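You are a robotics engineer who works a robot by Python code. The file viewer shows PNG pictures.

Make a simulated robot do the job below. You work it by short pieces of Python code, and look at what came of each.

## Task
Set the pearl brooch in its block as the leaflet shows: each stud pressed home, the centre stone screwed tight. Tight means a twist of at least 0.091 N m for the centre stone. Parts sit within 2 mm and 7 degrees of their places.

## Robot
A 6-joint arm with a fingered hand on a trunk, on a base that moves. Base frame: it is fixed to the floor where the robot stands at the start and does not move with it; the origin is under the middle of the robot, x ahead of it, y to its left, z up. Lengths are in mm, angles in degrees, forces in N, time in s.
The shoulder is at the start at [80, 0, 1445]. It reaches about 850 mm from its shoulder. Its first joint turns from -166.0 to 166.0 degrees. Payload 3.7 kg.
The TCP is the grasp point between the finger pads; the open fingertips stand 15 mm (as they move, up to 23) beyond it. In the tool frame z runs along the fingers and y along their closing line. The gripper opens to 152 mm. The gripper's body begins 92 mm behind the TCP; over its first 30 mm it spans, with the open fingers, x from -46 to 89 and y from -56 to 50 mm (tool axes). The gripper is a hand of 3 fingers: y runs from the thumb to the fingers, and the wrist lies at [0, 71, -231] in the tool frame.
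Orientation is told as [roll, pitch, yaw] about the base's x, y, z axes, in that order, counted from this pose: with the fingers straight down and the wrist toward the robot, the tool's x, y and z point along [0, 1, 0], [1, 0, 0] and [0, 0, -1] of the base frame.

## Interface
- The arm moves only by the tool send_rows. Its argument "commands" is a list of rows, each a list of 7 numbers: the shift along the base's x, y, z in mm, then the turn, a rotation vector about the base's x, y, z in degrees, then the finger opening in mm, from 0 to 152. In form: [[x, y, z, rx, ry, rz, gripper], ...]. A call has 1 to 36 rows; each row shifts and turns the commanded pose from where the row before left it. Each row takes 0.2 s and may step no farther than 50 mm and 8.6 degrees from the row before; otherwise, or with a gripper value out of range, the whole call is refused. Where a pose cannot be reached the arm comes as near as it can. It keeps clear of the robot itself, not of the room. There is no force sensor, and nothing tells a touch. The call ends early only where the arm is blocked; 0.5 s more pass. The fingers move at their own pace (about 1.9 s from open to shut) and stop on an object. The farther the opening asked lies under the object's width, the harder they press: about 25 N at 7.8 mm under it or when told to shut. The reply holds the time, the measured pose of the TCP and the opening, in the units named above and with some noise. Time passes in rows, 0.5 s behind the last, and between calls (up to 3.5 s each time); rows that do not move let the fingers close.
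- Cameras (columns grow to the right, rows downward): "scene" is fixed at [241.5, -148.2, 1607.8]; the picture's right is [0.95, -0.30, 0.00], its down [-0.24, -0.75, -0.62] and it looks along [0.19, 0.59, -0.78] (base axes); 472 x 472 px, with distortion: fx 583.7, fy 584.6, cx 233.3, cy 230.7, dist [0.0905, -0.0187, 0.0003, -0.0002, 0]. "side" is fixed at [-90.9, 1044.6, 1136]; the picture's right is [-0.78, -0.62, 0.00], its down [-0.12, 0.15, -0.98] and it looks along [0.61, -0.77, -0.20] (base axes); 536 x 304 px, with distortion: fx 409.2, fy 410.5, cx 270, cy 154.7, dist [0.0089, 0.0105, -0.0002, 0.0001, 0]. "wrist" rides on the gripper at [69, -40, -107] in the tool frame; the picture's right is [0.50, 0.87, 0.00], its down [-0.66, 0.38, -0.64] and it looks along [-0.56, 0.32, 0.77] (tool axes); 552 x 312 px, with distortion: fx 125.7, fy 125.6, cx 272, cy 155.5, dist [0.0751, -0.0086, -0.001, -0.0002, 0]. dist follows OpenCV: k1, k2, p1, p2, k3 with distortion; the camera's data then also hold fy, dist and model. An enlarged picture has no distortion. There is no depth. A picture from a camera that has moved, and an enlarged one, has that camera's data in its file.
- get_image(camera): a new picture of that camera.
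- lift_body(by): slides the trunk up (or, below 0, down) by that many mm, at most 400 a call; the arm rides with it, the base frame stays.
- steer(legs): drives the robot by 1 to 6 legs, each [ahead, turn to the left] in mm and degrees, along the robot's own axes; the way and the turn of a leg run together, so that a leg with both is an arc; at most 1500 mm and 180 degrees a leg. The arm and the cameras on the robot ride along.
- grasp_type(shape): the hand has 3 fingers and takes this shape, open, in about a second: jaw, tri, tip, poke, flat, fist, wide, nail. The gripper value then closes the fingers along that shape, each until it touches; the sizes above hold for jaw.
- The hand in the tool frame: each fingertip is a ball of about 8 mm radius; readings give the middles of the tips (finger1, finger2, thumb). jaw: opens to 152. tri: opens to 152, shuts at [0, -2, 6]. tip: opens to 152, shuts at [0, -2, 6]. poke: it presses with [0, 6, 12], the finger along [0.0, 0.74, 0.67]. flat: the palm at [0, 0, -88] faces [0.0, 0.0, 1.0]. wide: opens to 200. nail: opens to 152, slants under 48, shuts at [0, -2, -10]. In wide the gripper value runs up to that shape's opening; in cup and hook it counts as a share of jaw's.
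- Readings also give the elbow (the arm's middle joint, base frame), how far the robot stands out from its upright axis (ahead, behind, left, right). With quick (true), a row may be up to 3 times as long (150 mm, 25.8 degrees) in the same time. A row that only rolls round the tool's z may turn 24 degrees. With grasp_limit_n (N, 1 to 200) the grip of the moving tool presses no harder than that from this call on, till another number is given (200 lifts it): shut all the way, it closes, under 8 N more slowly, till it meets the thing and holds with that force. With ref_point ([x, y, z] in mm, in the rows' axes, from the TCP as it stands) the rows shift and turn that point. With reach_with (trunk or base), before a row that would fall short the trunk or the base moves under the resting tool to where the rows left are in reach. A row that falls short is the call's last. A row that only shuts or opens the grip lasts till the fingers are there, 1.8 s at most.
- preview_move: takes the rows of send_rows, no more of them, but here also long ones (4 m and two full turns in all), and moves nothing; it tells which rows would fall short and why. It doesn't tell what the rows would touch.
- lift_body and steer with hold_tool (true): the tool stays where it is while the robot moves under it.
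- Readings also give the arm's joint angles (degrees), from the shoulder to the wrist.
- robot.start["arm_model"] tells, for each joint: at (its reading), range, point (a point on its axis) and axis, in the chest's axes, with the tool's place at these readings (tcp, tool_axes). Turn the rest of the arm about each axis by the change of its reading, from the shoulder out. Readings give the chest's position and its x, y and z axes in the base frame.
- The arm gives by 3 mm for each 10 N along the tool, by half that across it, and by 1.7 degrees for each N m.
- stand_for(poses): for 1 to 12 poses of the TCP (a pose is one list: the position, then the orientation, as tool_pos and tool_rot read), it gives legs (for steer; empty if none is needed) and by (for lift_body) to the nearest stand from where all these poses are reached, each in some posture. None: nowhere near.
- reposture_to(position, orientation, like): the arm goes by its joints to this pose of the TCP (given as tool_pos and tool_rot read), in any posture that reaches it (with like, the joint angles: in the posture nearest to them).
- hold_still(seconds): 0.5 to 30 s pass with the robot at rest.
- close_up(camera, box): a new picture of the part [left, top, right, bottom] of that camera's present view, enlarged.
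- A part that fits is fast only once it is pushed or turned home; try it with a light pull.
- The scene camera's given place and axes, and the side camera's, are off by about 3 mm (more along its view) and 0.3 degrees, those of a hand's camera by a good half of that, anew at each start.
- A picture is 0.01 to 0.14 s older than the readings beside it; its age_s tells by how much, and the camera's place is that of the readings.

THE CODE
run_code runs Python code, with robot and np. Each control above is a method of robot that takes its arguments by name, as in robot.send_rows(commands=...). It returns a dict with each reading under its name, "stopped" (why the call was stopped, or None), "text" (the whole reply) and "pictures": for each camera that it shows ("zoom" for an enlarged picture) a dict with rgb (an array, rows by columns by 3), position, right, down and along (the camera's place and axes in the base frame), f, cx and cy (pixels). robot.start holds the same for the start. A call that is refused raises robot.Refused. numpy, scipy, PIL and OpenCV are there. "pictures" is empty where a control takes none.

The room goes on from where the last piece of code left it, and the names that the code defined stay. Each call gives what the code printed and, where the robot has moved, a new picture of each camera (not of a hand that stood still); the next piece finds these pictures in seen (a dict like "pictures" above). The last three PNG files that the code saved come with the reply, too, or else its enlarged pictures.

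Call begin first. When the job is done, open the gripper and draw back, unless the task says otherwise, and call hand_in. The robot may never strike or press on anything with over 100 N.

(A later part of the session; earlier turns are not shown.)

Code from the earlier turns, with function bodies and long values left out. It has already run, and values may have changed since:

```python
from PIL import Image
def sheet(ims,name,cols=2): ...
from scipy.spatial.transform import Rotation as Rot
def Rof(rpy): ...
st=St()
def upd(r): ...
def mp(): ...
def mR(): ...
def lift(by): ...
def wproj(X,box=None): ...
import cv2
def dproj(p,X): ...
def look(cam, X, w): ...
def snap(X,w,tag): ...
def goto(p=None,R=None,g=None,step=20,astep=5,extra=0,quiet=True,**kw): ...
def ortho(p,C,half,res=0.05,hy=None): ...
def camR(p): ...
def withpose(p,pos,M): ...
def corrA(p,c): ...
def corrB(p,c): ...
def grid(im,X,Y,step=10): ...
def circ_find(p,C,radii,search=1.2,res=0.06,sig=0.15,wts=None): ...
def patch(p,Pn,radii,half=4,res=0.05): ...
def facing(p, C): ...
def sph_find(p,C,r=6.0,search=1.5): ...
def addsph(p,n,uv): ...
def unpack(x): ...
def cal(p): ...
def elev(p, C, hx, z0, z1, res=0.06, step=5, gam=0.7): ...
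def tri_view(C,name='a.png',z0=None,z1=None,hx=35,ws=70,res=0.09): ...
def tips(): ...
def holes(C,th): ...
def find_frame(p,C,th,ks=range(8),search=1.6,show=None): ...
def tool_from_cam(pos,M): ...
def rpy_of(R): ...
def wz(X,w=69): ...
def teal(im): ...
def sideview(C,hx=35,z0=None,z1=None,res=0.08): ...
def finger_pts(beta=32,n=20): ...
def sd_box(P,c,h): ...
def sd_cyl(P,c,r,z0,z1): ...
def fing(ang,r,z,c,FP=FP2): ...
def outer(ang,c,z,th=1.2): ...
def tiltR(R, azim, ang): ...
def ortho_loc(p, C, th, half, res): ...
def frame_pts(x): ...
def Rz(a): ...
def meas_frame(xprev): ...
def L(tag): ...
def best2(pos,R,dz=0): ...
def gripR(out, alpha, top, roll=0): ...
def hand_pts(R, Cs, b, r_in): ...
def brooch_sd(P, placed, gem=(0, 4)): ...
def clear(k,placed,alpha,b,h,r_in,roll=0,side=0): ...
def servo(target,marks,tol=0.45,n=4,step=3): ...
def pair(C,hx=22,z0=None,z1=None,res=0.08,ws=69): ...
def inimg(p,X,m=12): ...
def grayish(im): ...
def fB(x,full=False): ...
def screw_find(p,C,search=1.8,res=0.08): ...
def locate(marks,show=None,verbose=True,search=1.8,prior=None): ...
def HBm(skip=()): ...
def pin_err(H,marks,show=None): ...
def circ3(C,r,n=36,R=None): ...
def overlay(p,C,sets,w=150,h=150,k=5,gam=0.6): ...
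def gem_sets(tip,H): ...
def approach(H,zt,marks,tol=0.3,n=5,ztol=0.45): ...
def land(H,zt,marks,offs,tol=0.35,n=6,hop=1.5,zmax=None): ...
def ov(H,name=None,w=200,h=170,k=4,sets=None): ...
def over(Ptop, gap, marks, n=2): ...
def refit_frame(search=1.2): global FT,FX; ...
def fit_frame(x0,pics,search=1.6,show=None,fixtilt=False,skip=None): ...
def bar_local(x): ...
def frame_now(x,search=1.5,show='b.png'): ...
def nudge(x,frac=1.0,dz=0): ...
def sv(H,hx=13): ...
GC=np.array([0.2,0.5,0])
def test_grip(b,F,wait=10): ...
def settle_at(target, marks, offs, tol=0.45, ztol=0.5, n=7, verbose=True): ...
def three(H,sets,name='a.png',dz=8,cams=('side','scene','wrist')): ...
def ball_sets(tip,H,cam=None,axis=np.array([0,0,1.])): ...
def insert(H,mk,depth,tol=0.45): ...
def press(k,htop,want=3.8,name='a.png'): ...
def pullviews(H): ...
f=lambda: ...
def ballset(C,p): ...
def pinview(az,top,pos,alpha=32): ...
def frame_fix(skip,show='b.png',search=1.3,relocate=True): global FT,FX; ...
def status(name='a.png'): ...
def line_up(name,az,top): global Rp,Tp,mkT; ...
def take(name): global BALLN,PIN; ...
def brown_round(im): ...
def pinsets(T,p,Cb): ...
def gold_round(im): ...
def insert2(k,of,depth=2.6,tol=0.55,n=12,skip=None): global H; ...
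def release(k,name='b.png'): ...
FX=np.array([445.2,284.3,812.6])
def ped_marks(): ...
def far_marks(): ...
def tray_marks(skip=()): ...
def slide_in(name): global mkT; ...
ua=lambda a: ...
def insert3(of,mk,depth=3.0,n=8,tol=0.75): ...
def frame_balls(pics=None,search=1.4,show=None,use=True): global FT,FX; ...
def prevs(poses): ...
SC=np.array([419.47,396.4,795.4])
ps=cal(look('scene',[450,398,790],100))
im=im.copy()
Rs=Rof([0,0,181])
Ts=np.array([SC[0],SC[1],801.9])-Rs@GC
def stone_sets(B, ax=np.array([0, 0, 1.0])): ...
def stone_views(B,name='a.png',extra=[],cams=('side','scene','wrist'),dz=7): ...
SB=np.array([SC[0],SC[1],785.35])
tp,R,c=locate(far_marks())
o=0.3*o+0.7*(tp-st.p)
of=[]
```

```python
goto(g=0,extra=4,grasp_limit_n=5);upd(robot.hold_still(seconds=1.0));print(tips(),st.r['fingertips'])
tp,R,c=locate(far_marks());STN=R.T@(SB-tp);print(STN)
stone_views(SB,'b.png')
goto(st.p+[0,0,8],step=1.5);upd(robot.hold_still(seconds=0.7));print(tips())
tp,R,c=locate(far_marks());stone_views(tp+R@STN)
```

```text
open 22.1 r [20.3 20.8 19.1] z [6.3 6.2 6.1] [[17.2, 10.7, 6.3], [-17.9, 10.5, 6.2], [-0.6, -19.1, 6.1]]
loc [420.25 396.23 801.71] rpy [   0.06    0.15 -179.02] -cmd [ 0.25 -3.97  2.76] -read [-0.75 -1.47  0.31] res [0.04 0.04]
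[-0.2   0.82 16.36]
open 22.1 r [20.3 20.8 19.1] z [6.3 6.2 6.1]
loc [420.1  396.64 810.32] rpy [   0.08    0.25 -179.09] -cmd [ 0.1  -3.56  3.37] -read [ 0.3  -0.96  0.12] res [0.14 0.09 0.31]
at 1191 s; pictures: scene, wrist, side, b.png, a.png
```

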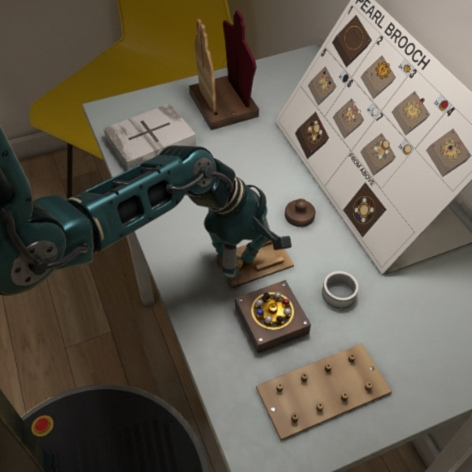

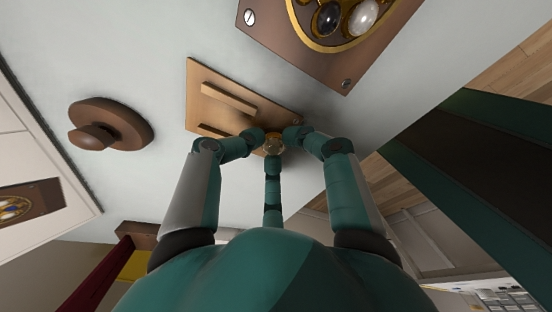

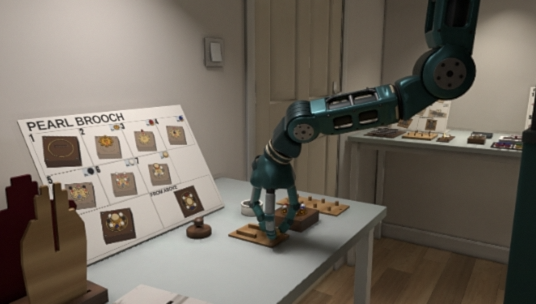

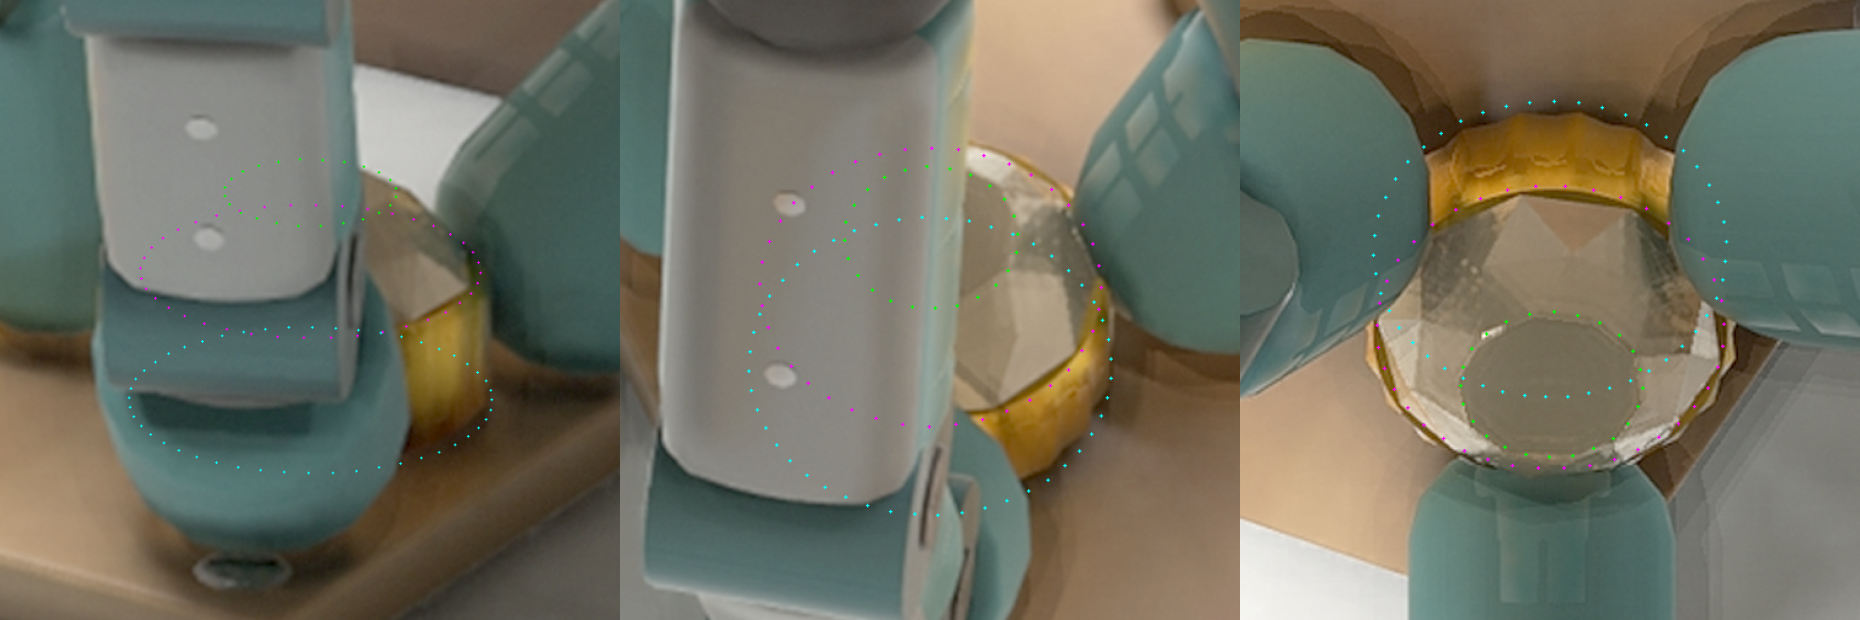

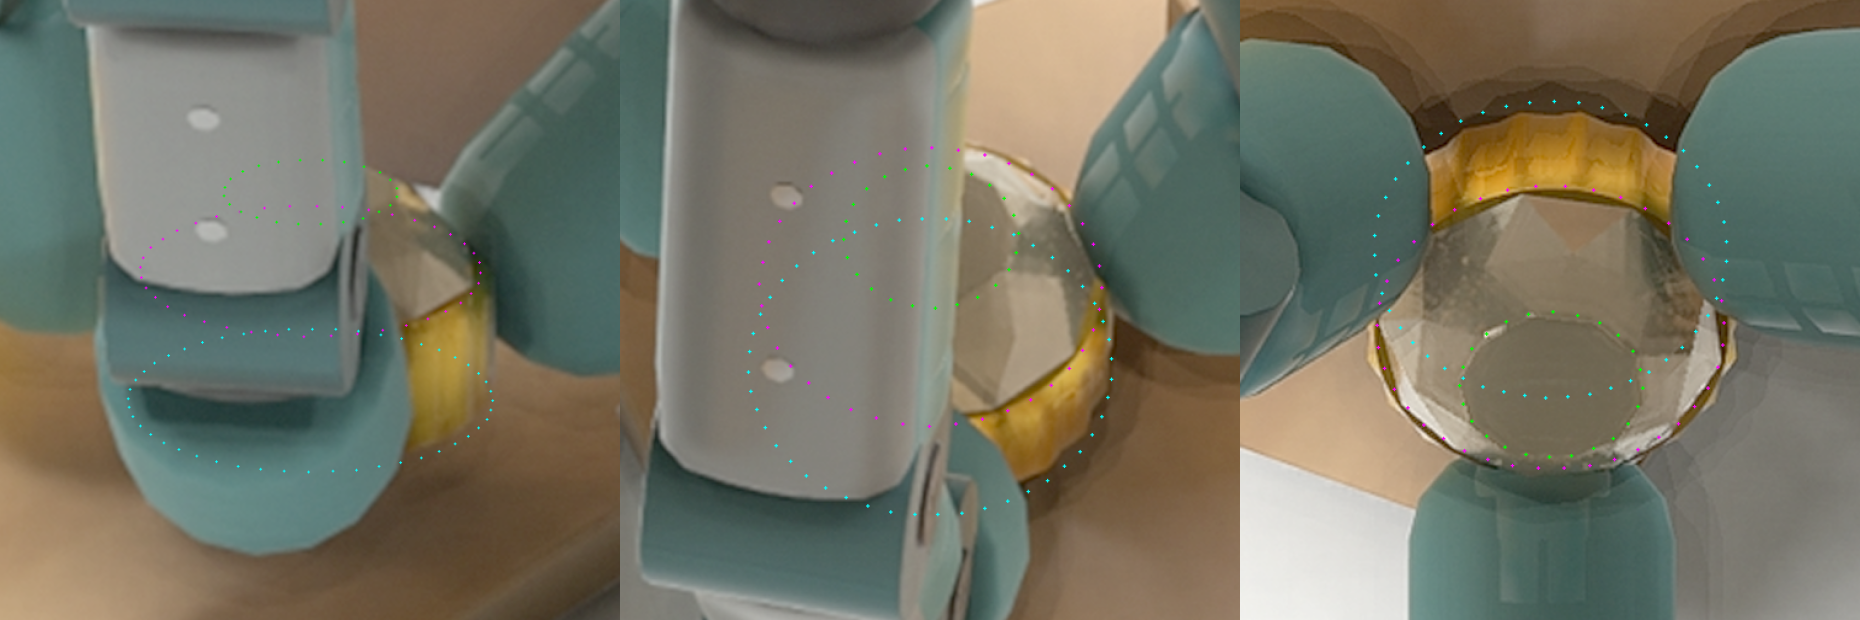

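```python
STN=STN+R.T@np.array([0.1,0.3,0.45])
goto(st.p+[0,0,62],step=10)
R_=Rof([0,0,125]);PT_=np.array([FX[0],FX[1],826.8])
goto(PT_+[0,3.6,30-1.5]-R_@STN,R_);goto(PT_+[0,3.6,10-1.5]-R_@STN,step=5);upd(robot.hold_still(seconds=0.7));print(tips())
tp,R,c=locate(far_marks(),show='b.png');B=tp+R@STN;print(B-PT_)
stone_views(B,extra=[(circ3(PT_,1.4,12),(255,0,0))],dz=3)
```

```text
open 22.3 r [20.3 20.8 19.1] z [6.3 6.2 6.1]
loc [444.54 282.37 856.01] rpy [  0.17  -0.17 125.07] -cmd [-0.82 -3.09  4.81] -read [-0.76  0.77 -0.59] res [0.4  0.18 0.06 0.1  0.03 0.08 0.06 0.08]
[-0.89  0.52 13.31]
at 1198 s; pictures: scene, wrist, side, b.png, a.png
```

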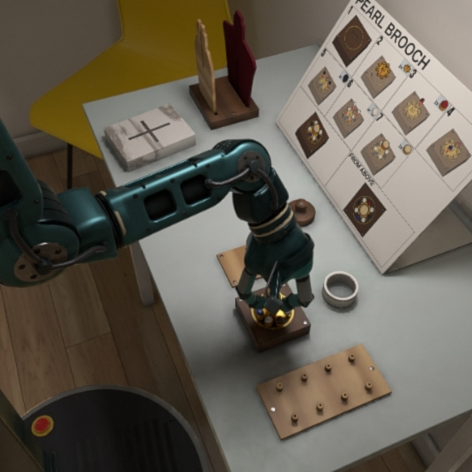

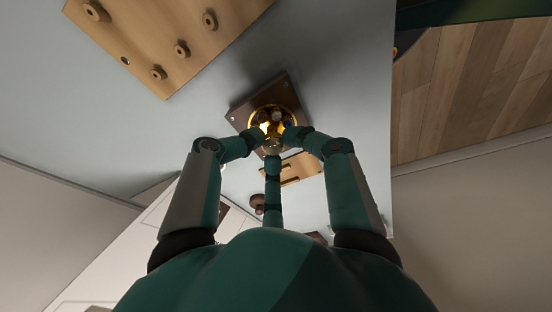

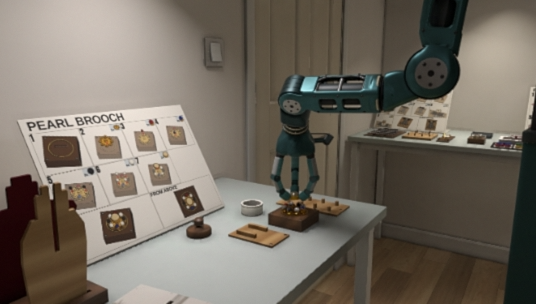

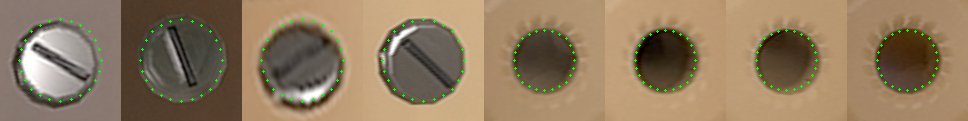

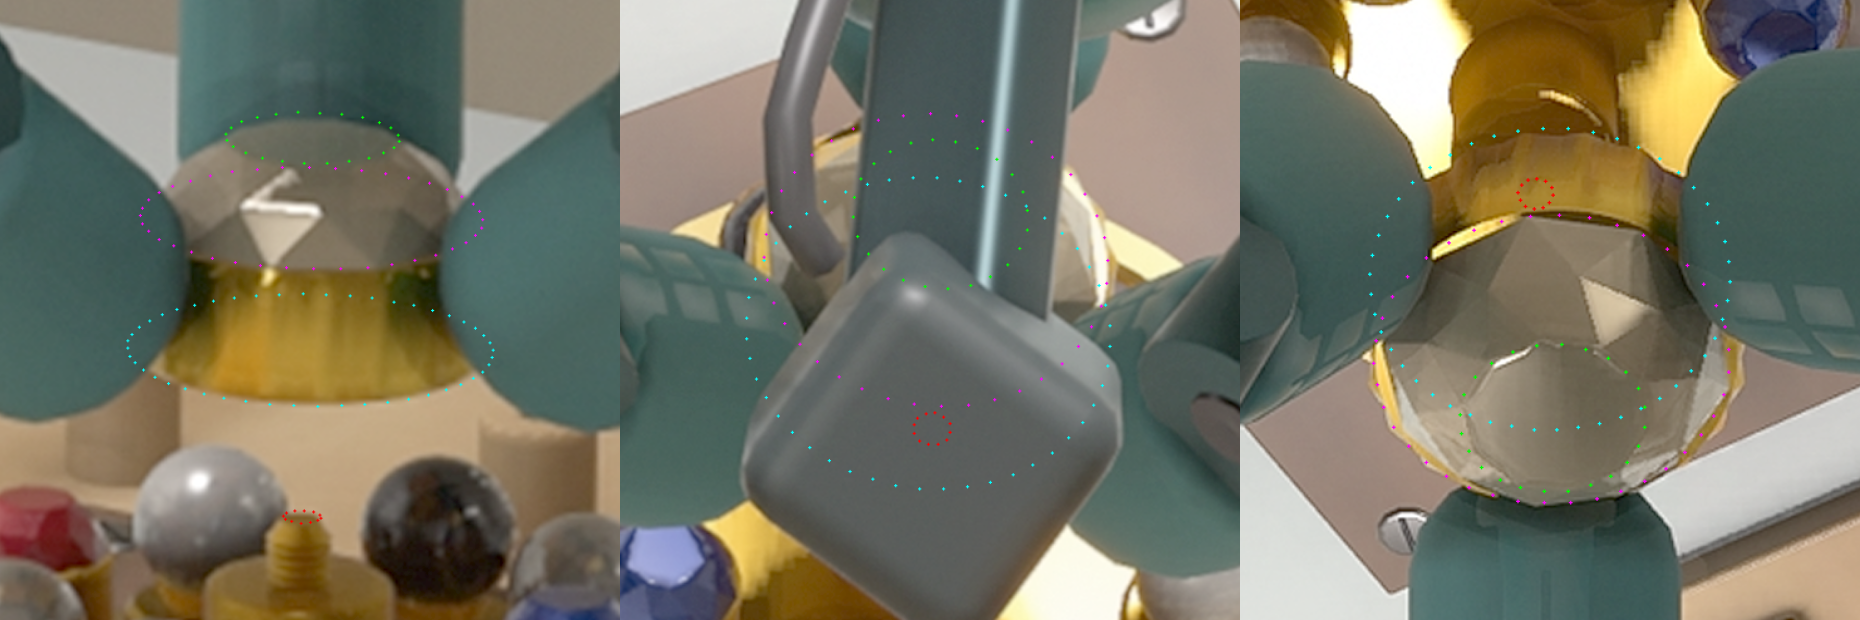

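```python
FX=np.array([445.56,282.98,812.6]);PT_=np.array([FX[0],FX[1],826.8])
def yaw_of(R): return float(rpy_of(R)[2])%360
def turn_rows(B0,B1,y0,y1,off0,off1,pt,g,astep=4):
    # the point pt (tool frame) goes from B0 to B1 while the yaw goes from y0 to y1; off = true - cmd
    n=max(1,int(np.ceil(abs(y1-y0)/astep)));rows=[];p,R=st.p.copy(),st.R.copy()
    for i in range(1,n+1):
        t=i/n;Rn=Rof([0,0,y0+(y1-y0)*t]);pn=np.array(B0)*(1-t)+np.array(B1)*t-Rn@pt-(np.array(off0)*(1-t)+np.array(off1)*t)
        rows.append([*(pn-p).tolist(),*np.degrees(Rot.from_matrix(Rn@R.T).as_rotvec()).tolist(),float(g)]);p,R=pn,Rn
    return rows,p,R
def turn(B0,B1,y0,y1,off0,off1,pt,astep=4,**kw):
    rows,p,R=turn_rows(B0,B1,y0,y1,off0,off1,pt,st.g,astep)
    for i in range(0,len(rows),36):
        r=upd(robot.send_rows(commands=rows[i:i+36],**kw))
        if r['stopped'] or 'short' in r['text']:
            print('STOPPED',r['text']);st.p=mp()+[0,3.4,-3];st.R=mR();raise RuntimeError('stopped')
    st.p,st.R=p,R
o0=np.array([0,-3.4,4.0]);Bh=PT_+[0,0,9]
turn(Bh,Bh,125,168,o0,o0,STN);upd(robot.hold_still(seconds=0.5))
DRY=[];y=168
for yn in (168,150,132,114,96,78,60):
    if yn!=y: turn(Bh,Bh,y,yn,o0,o0,STN);upd(robot.hold_still(seconds=0.5));y=yn
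    tp,R,c=locate(far_marks());DRY.append((y,tp-st.p))
```

```text
loc [446.29 282.17 851.36] rpy [ -0.     0.02 168.01] -cmd [ 0.14 -3.58  3.66] -read [-1.11  0.07 -0.44] res [0.01 0.09 0.15 0.24]
loc [445.9  281.91 850.81] rpy [ -0.12   0.08 149.92] -cmd [-0.03 -3.68  3.1 ] -read [ 1.1  -0.09  0.41] res [0.16 0.11 0.07 0.07 0.91 0.16]
loc [445.97 281.99 851.3 ] rpy [ -0.14   0.28 132.27] -cmd [ 0.3  -3.53  3.6 ] -read [-0.13 -0.11  0.1 ] res [0.22 0.34 0.19 0.11 0.04 0.11 0.16 0.1  0.17]
loc [445.66 281.56 850.64] rpy [  0.01   0.14 114.27] -cmd [ 0.26 -3.97  2.93] -read [-0.44  0.46  0.94] res [0.25 0.19 0.12 0.11 0.07 0.05 0.11 0.09]
loc [444.83 281.25 850.31] rpy [ 0.07 -0.03 96.08] -cmd [-0.31 -4.37  2.61] -read [-0.37  0.15  0.11] res [0.18 0.11 0.2  0.19 0.08 0.09 0.04 0.07 0.09 0.01]
loc [445.09 281.92 850.81] rpy [ 0.05  0.23 77.88] -cmd [ 0.16 -3.87  3.11] -read [ 1.19  0.92 -0.39] res [0.23 0.11 0.21 0.2  0.04 0.28 0.3  0.12 0.06 0.54 0.05 0.06 0.04 0.09 0.06]
loc [444.38 281.12 852.13] rpy [ 0.24  0.11 60.03] -cmd [-0.4  -4.89  4.42] -read [-0.32  1.22  0.03] res [0.22 0.23 0.31 0.17 0.2  0.09 0.25 0.13 0.26 0.05 0.09 0.71 0.17 0.09]
at 1213 s; pictures: scene, wrist, side, 6783_zoom.png, 6785_zoom.png, 6787_zoom.png
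```

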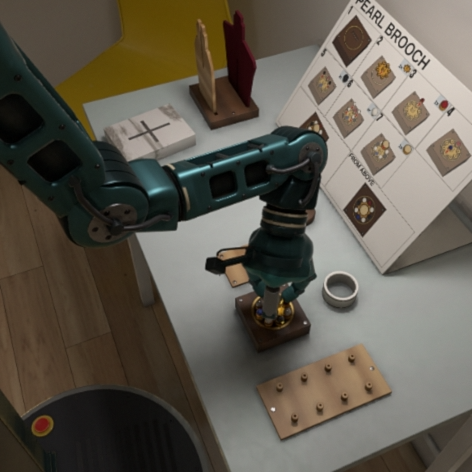

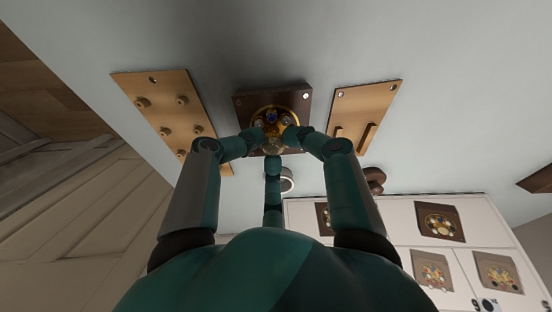

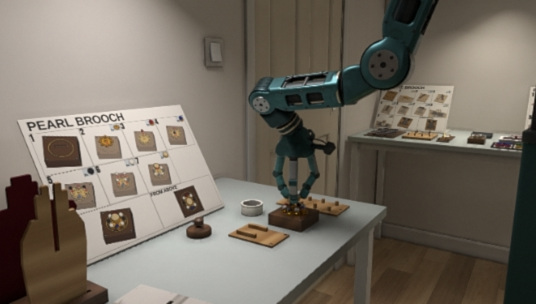

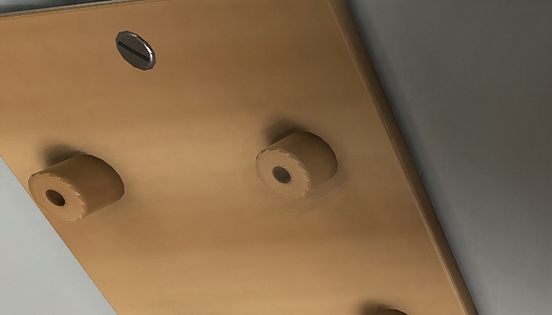

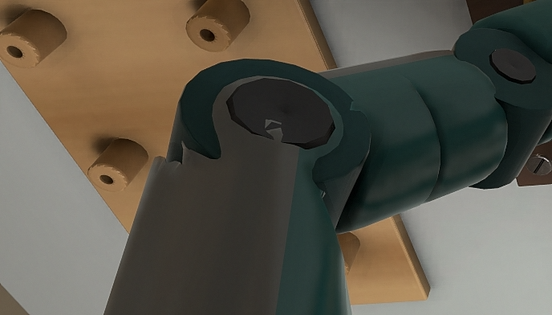

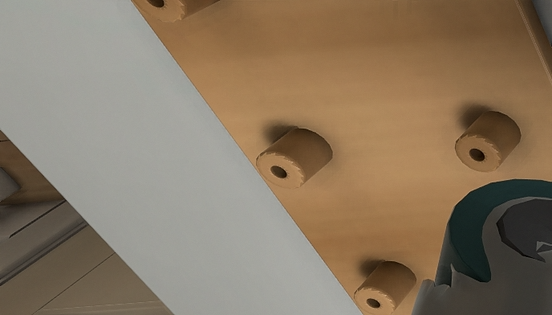

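```python
o0=np.array([0.1,-3.6,3.4])
turn(Bh,Bh,60,126,[0,-3.4,4.0],o0,STN);upd(robot.hold_still(seconds=0.5))
tp,R,c=locate(far_marks());of=[tp-st.p]
goto(PT_+[0,0,1.6]-R@STN-0.5*(of[0]+o0),step=2);upd(robot.hold_still(seconds=0.5))
print(settle_at(PT_+[0,0,1.2]-R@STN,far_marks(),of,tol=0.4,ztol=0.8,n=8),tips())
B=st.tp+st.tR@STN;print(B-PT_)
def post_side(B=None,hx=22,z0=815,z1=846):
    return elev(cal(look('side',PT_,34)),np.array([FX[0],FX[1],826.8]),hx,z0,z1,0.06)
stone_views(B,extra=[(circ3(PT_,1.4,12),(255,0,0))],dz=3,cams=('side','wrist'))
sheet([post_side()],'b.png',1)
```

```text
loc [444.57 282.32 852.01] rpy [  0.03   0.08 125.93] -cmd [-0.9  -3.39  3.71] -read [ 0.27  0.42 -0.19] res [0.41 0.4  0.41 0.09 0.1  0.07 0.04 0.04]
  off target [-0.23 -0.44  0.43] true-cmd [-0.63 -3.94  3.59]
  off target [ 0.77 -0.7   0.29] true-cmd [ 0.02 -4.42  3.93]
  off target [-0.24 -0.36  0.19] true-cmd [-0.63 -4.39  3.96]
  off target [-0.22 -0.36  0.16] true-cmd [-0.71 -4.53  4.  ]
  off target [ 0.65  0.51 -0.84] true-cmd [ 0.08 -3.79  3.06]
  off target [ 0.6   0.47 -0.86] true-cmd [ 0.25 -3.67  2.76]
  off target [ 0.26 -0.48 -0.06] true-cmd [ 0.11 -4.46  3.28]
  off target [-0.64 -0.07 -0.28] true-cmd [-0.71 -4.2   3.04]
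False open 23.1 r [20.3 20.1 19.2] z [6.3 5.4 6.2]
[-0.64 -0.09  0.92]
at 1230 s; pictures: scene, wrist, side, a.png, b.png
```

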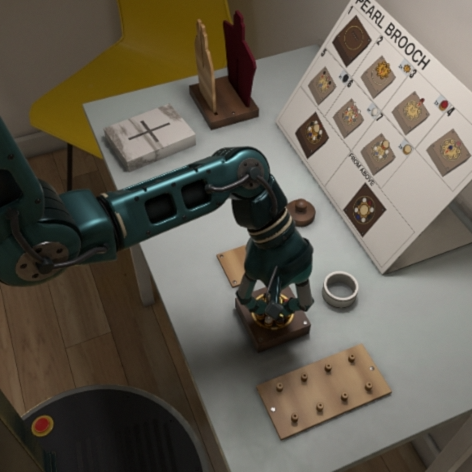

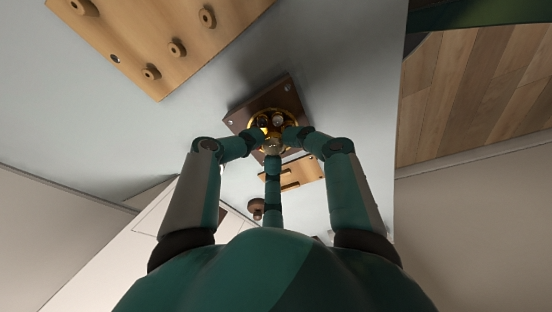

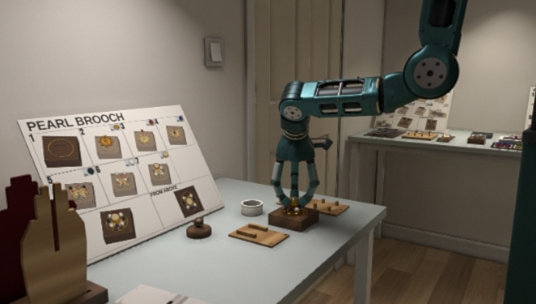

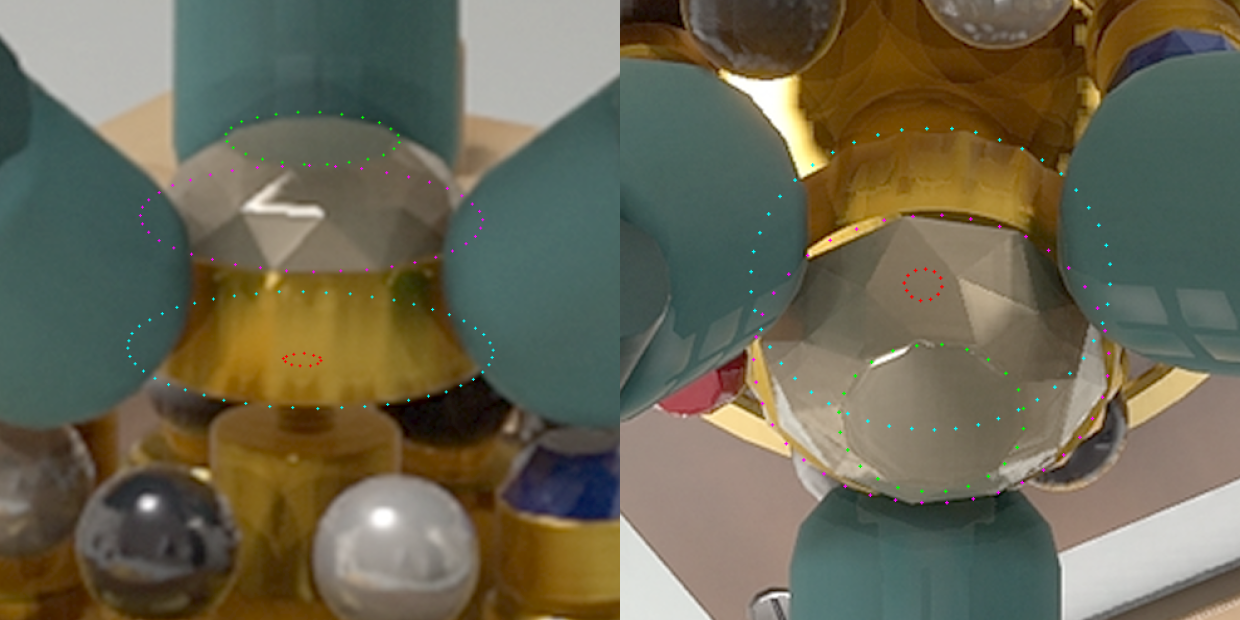

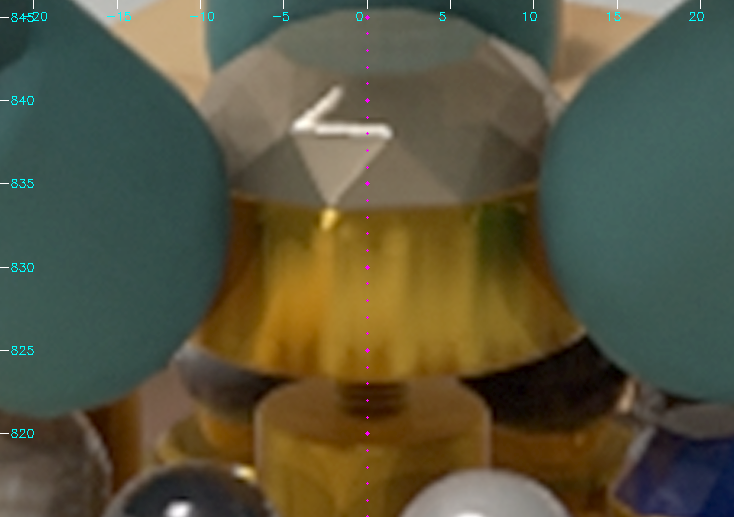

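```python
pw=corrA(wz(FX,80),st.c);frame_balls([pw],use=False)
goto(st.p+[0.2,0.1,-1.2],step=0.6);upd(robot.hold_still(seconds=0.5))
tp,R,c=locate(far_marks());B=tp+R@STN;print(B-PT_,tips());ims=[post_side()]
goto(st.p+[0,0,-1.4],step=0.5);upd(robot.hold_still(seconds=0.5))
tp,R,c=locate(far_marks());B=tp+R@STN;print(B-PT_,tips());ims.append(post_side())
pw=corrA(wz(FX,80),st.c);frame_balls([pw],use=False)
sheet(ims,'b.png',2)
stone_views(B,extra=[(circ3(PT_,1.4,12),(255,0,0))],dz=3,cams=('side','wrist'))
```

```text
frame [445.58 282.17   7.01] change [ 0.02 -0.81 -0.32] [(1, [0.51, 1.25]), (2, [-0.04, 0.3]), (5, [0.01, -0.48]), (6, [-0.09, -0.37])]
loc [446.02 282.99 842.32] rpy [  0.15   0.11 126.  ] -cmd [ 0.18 -3.38  2.93] -read [-0.48 -0.21 -0.08] res [0.35 0.29 0.03 0.03 0.04 0.07 0.11 0.06]
[ 0.43  0.83 -0.39] open 23.5 r [20.3 19.5 19.2] z [6.3 6.  6.2]
loc [445.87 282.89 841.21] rpy [  0.15   0.12 125.99] -cmd [ 0.03 -3.48  3.22] -read [ 0.87 -0.11  0.71] res [0.3  0.25 0.07 0.02 0.03 0.08 0.1  0.1 ]
[ 0.28  0.73 -1.49] open 22.8 r [20.3 19.5 19.2] z [6.3 6.  6.2]
frame [445.48 283.19   4.85] change [-0.08  0.21 -2.48] [(2, [0.01, 0.58]), (5, [0.06, -0.13]), (6, [-0.08, -0.02])]
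at 1233 s; pictures: scene, wrist, side, b.png, a.png
```

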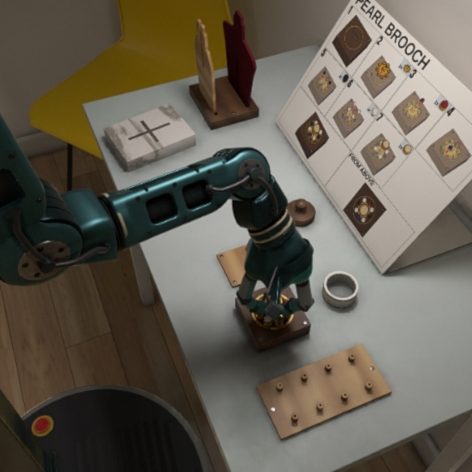

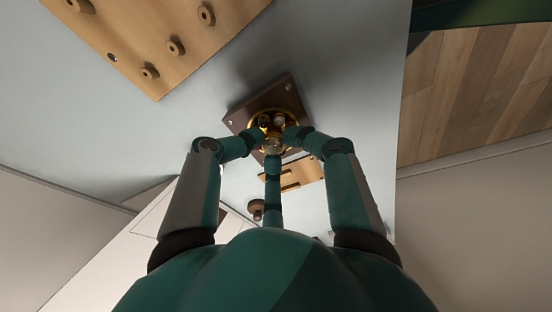

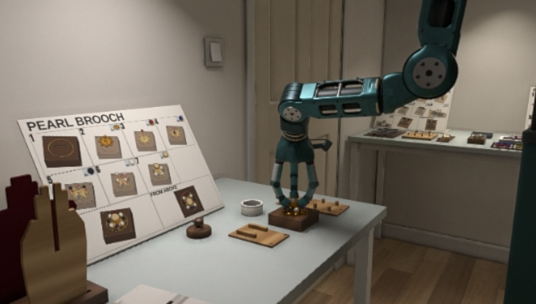

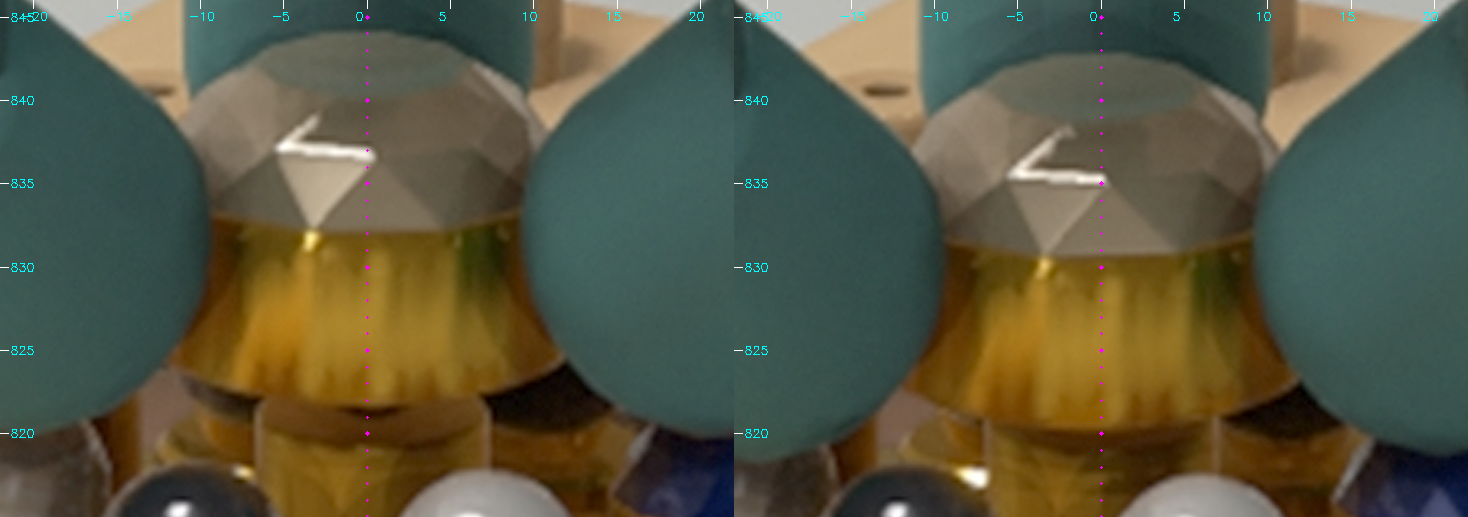

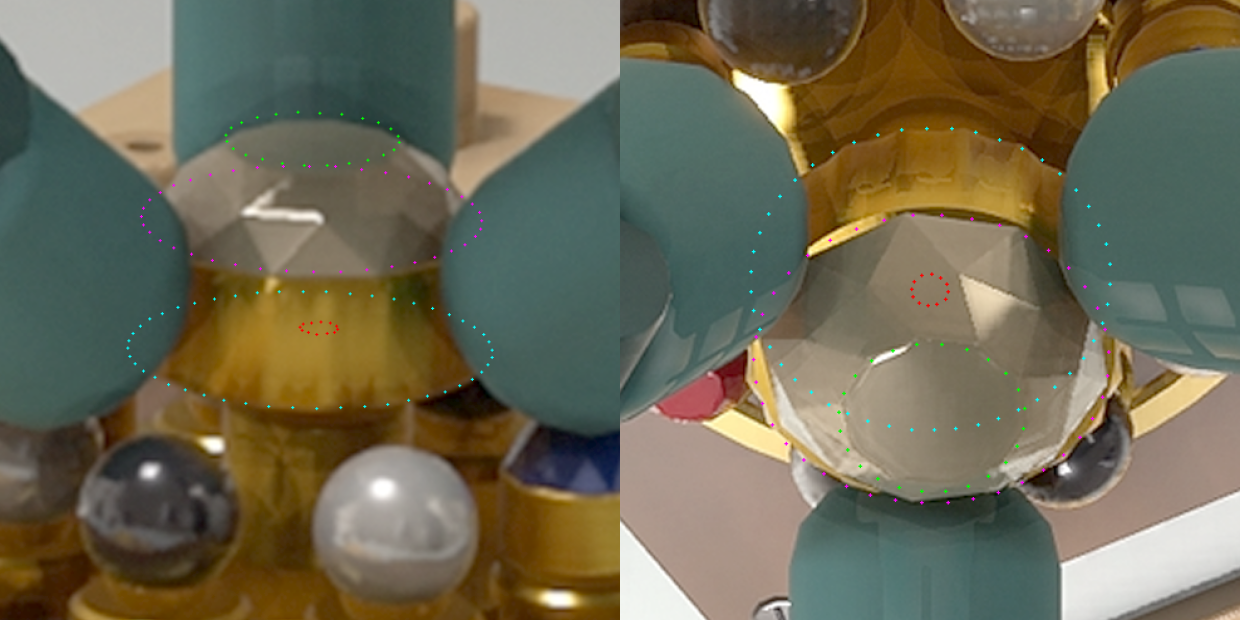

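```python
ims=[]
for d in ([-0.3,-0.45,-1.0],[0,0,-1.0]):
    goto(st.p+d,step=0.5);upd(robot.hold_still(seconds=0.5))
    tp,R,c=locate(far_marks());B=tp+R@STN;print(B-PT_,tips());ims.append(post_side())
sheet(ims,'b.png',2)
stone_views(B,extra=[(circ3(PT_,1.4,12),(255,0,0))],dz=3,cams=('side','wrist'))
```

```text
loc [445.51 282.03 840.38] rpy [  0.06   0.18 126.01] -cmd [-0.03 -3.88  3.39] -read [ 0.01 -0.57 -1.02] res [0.28 0.27 0.01 0.06 0.05 0.09 0.1  0.07]
[-0.05 -0.13 -2.33] open 23.2 r [20.3 20.6 19.2] z [6.3 6.  6.2]
loc [446.04 281.78 840.16] rpy [  0.06   0.21 125.97] -cmd [ 0.51 -4.13  4.17] -read [ 0.04 -0.62 -1.04] res [0.33 0.25 0.06 0.03 0.06 0.06 0.07 0.05]
[ 0.49 -0.39 -2.55] open 23.0 r [20.3 20.6 18. ] z [6.3 6.  6.7]
at 1236 s; pictures: scene, wrist, side, b.png, a.png
```

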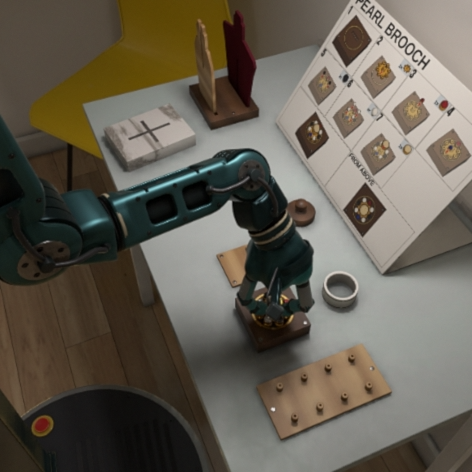

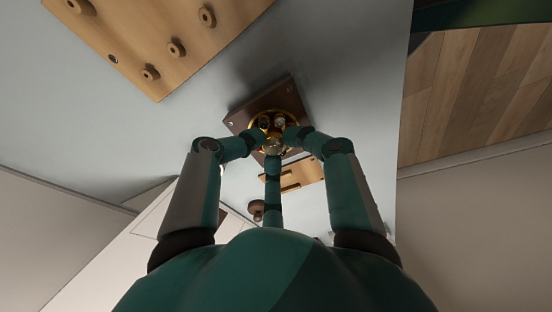

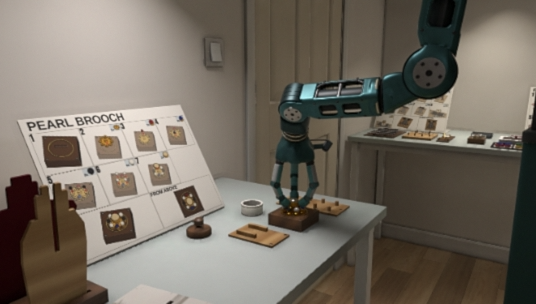

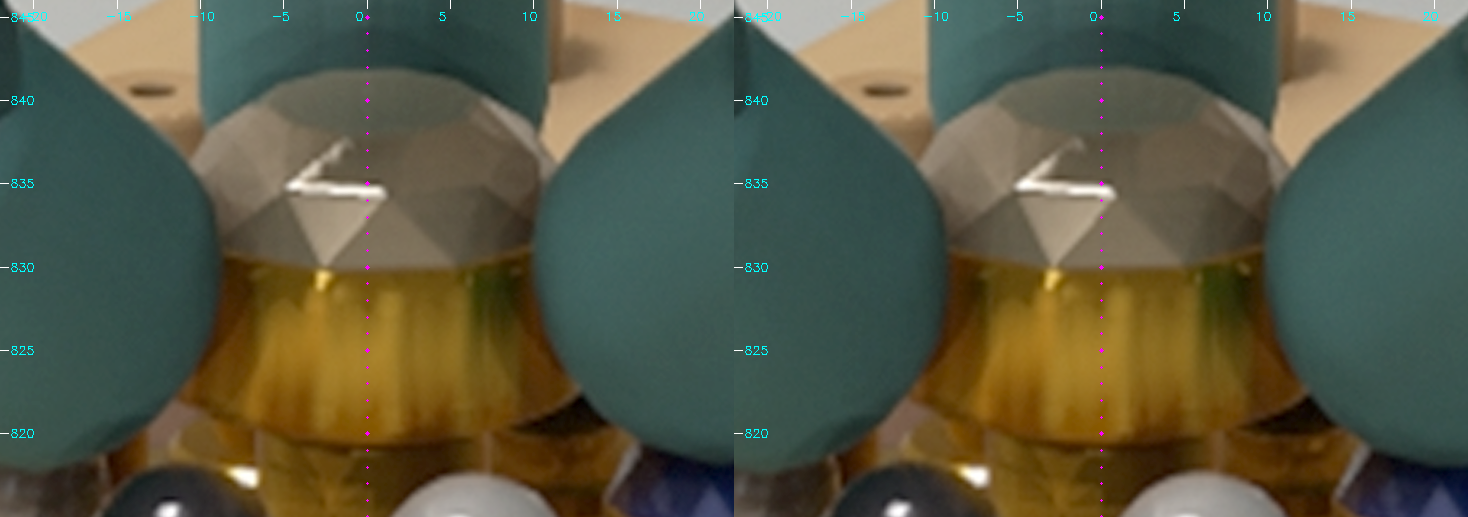

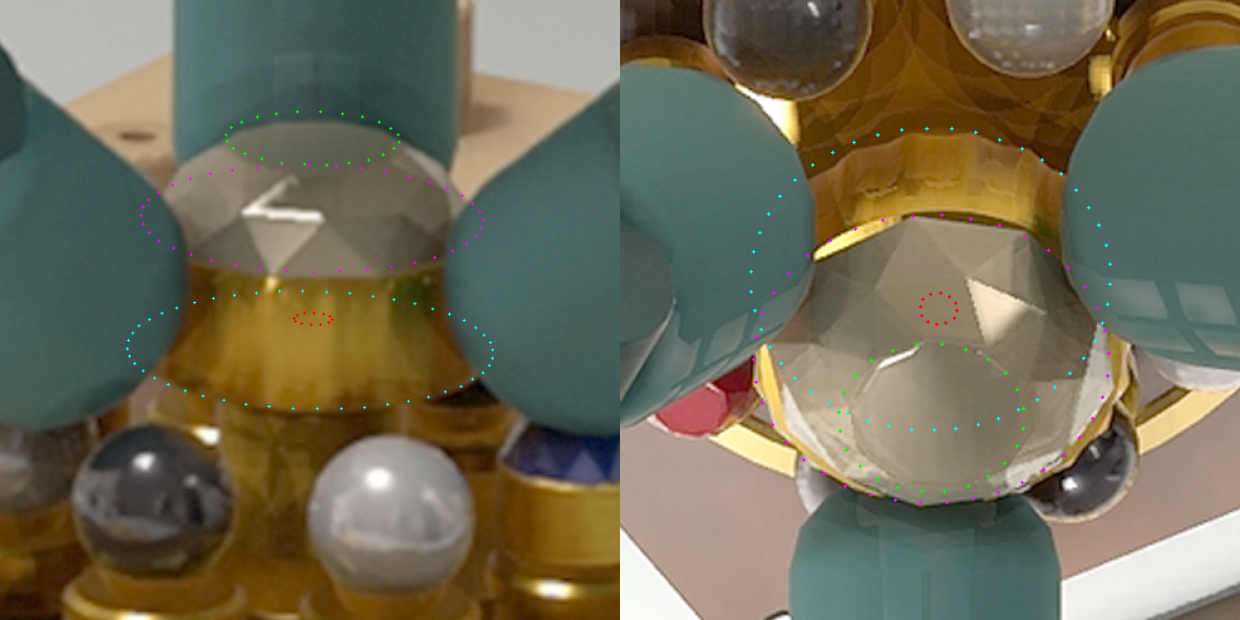

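```python
goto(st.p+[0,0,0.8],step=0.4)
goto(g=32,extra=3);upd(robot.hold_still(seconds=0.8));print(tips());ims=[post_side()]
goto(st.p+[0,0,5],step=1.0);upd(robot.hold_still(seconds=0.5));ims.append(post_side())
tp,R,c=locate(far_marks())
sheet(ims,'b.png',2)
B=np.array([FX[0],FX[1],823.7])
stone_views(B,dz=3,cams=('side','wrist'))
```

```text
open 31.6 r [26.8 24.7 23.4] z [6.6 6.9 6.4]
loc [446.78 281.38 845.64] rpy [  0.11   0.13 126.  ] -cmd [ 1.24 -4.53  3.85] -read [ 0.78 -0.02  0.74] res [0.35 0.3  0.1  0.06 0.07 0.08 0.1  0.07]
at 1241 s; pictures: scene, wrist, side, b.png, a.png
```

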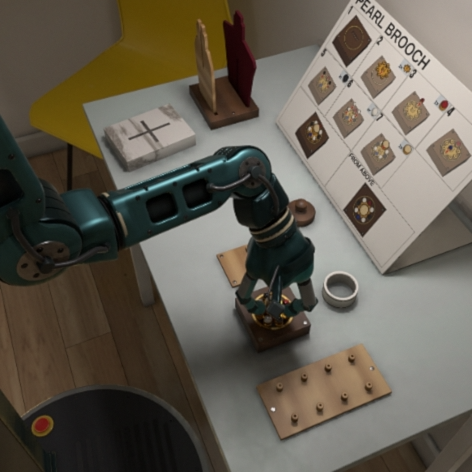

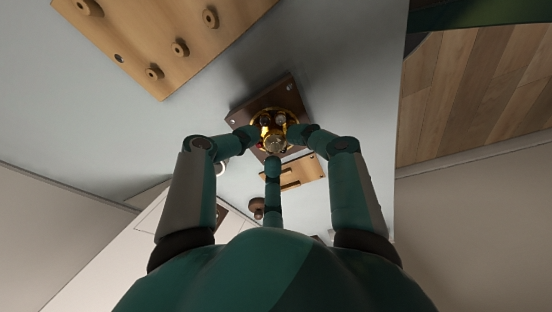

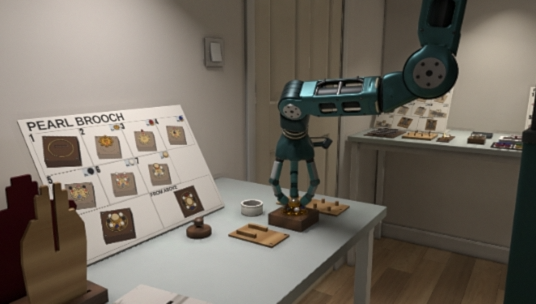

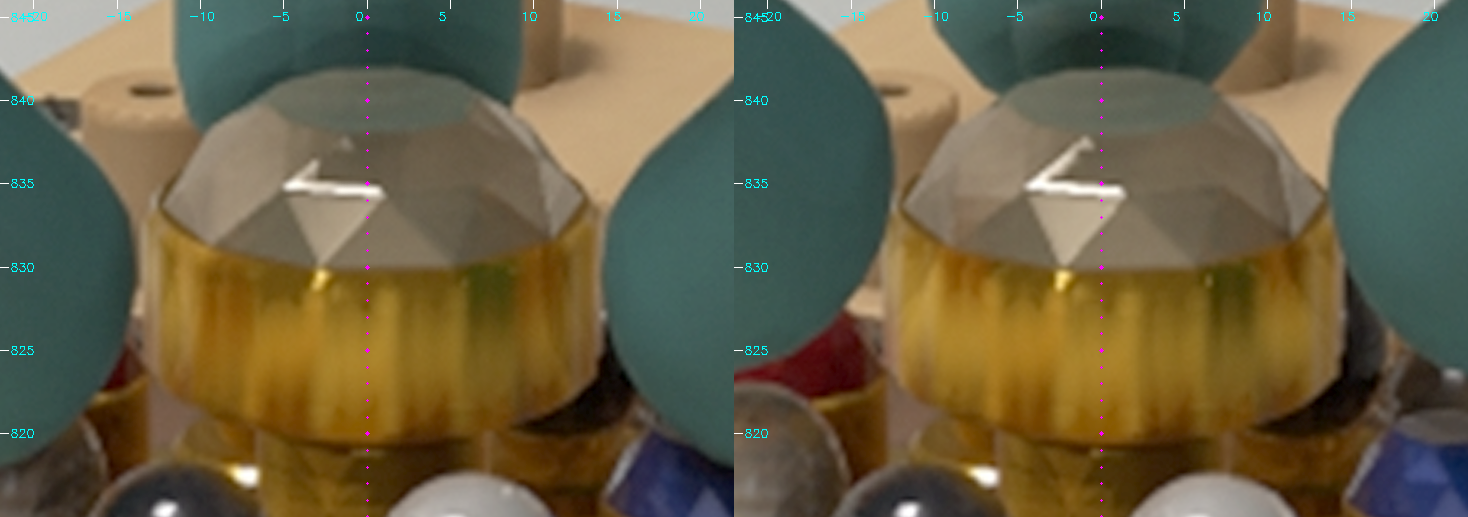

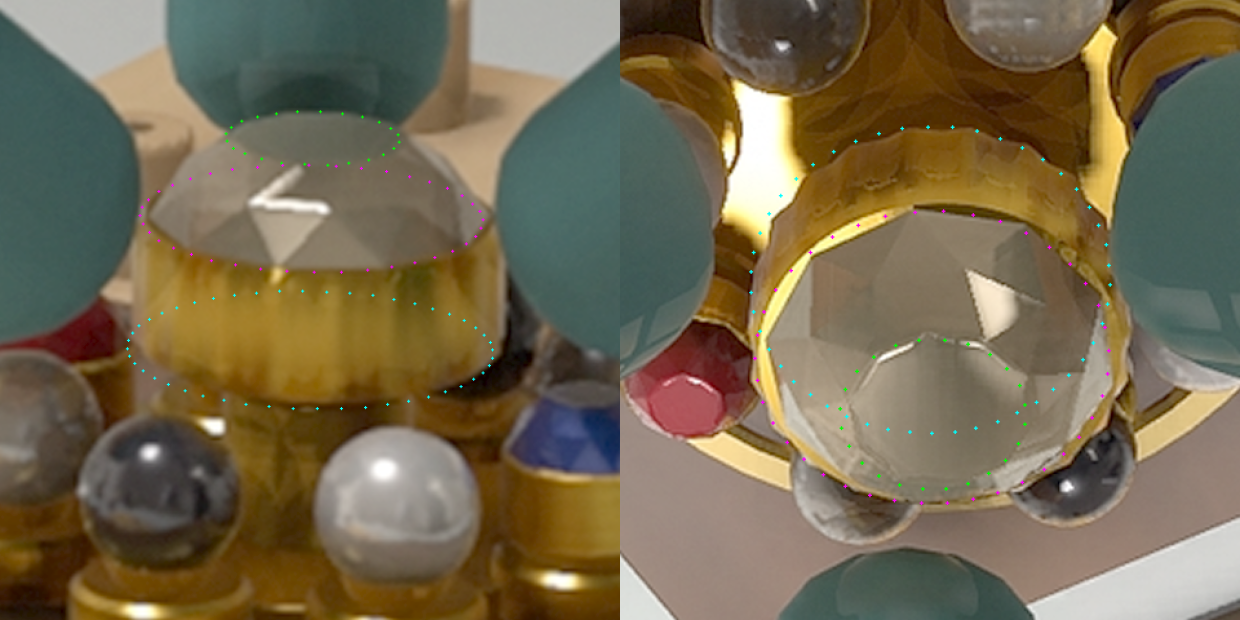

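```python
GS=np.array([-0.2,0.6,0]);C0=np.array([445.35,283.2,0]);CZ=lambda z:np.array([C0[0],C0[1],z])
def stone_h():
    C=np.array([C0[0],C0[1],826.8]);p=cal(look('side',C,34));return elev(p,C,22,815,846,0.06)
def wind_back(y_from,y_to=168,zc=846.5):
    o=np.array([0.1,-3.7,3.4]);cur=st.p+st.R@GS+o
    goto(st.p+[0,0,max(0,zc-cur[2])],step=1.5);cur[2]=max(zc,cur[2])
    turn(cur,CZ(zc),y_from,y_to,o,o,GS,astep=6);upd(robot.hold_still(seconds=0.5))
def come_down(z,tol=0.6):
    tp,R,c=locate(far_marks(),verbose=False);of=[np.array([0.1,-3.7,3.4]),tp-st.p]
    goto(CZ(z+0.5)-st.R@GS-0.35*of[0]-0.65*of[1],step=1.5);upd(robot.hold_still(seconds=0.5))
    ok=settle_at(CZ(z)-st.R@GS,far_marks(),of,tol=tol,ztol=0.5,n=6,verbose=False);print('down',ok,(st.tp+st.tR@GS).round(2),(st.tp-st.p).round(2),tips());return of
wind_back(126)
of=come_down(841.2)
goto(g=0,extra=4,grasp_limit_n=6);upd(robot.hold_still(seconds=0.8));tp,R,c=locate(far_marks());print(tips());o1=tp-st.p
ims=[stone_h()]
Ca=tp+R@GS;Cb_=np.array([C0[0],C0[1],Ca[2]-1.0])
turn(Ca,0.6*Ca+0.4*Cb_-[0,0,0.3],168,126,o1,0.5*o1+0.5*np.array([0.1,-3.7,3.4]),GS,astep=3);upd(robot.hold_still(seconds=0.5))
tp,R,c=locate(far_marks());print(tips(),tp+R@GS);ims.append(stone_h())
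sheet(ims,'b.png',2);stone_views(np.array([C0[0],C0[1],823.6]),dz=3,cams=('side','wrist'))
```

```text
down True [445.3  283.08 840.9 ] [-0.23 -3.93  3.14] open 32.9 r [23.9 24.4 24.3] z [6.2 6.3 5.5]
loc [445.82 282.79 840.55] rpy [  0.2    0.02 167.94] -cmd [-0.25 -3.9   2.79] -read [ 1.02  0.39 -0.75] res [0.08 0.13 0.2  0.1 ]
open 23.1 r [19.8 20.1 19.2] z [5.8 6.2 6.4]
loc [445.62 282.66 840.32] rpy [  0.01   0.36 125.89] -cmd [ 0.05 -3.68  3.57] -read [ 0.62 -0.24 -0.28] res [0.34 0.25 0.08 0.03 0.06 0.08 0.05 0.07]
open 23.4 r [19.8 20.1 19.2] z [5.8 6.2 6.4] [445.43 283.27 840.32]
at 1252 s; pictures: scene, wrist, side, b.png, a.png
```

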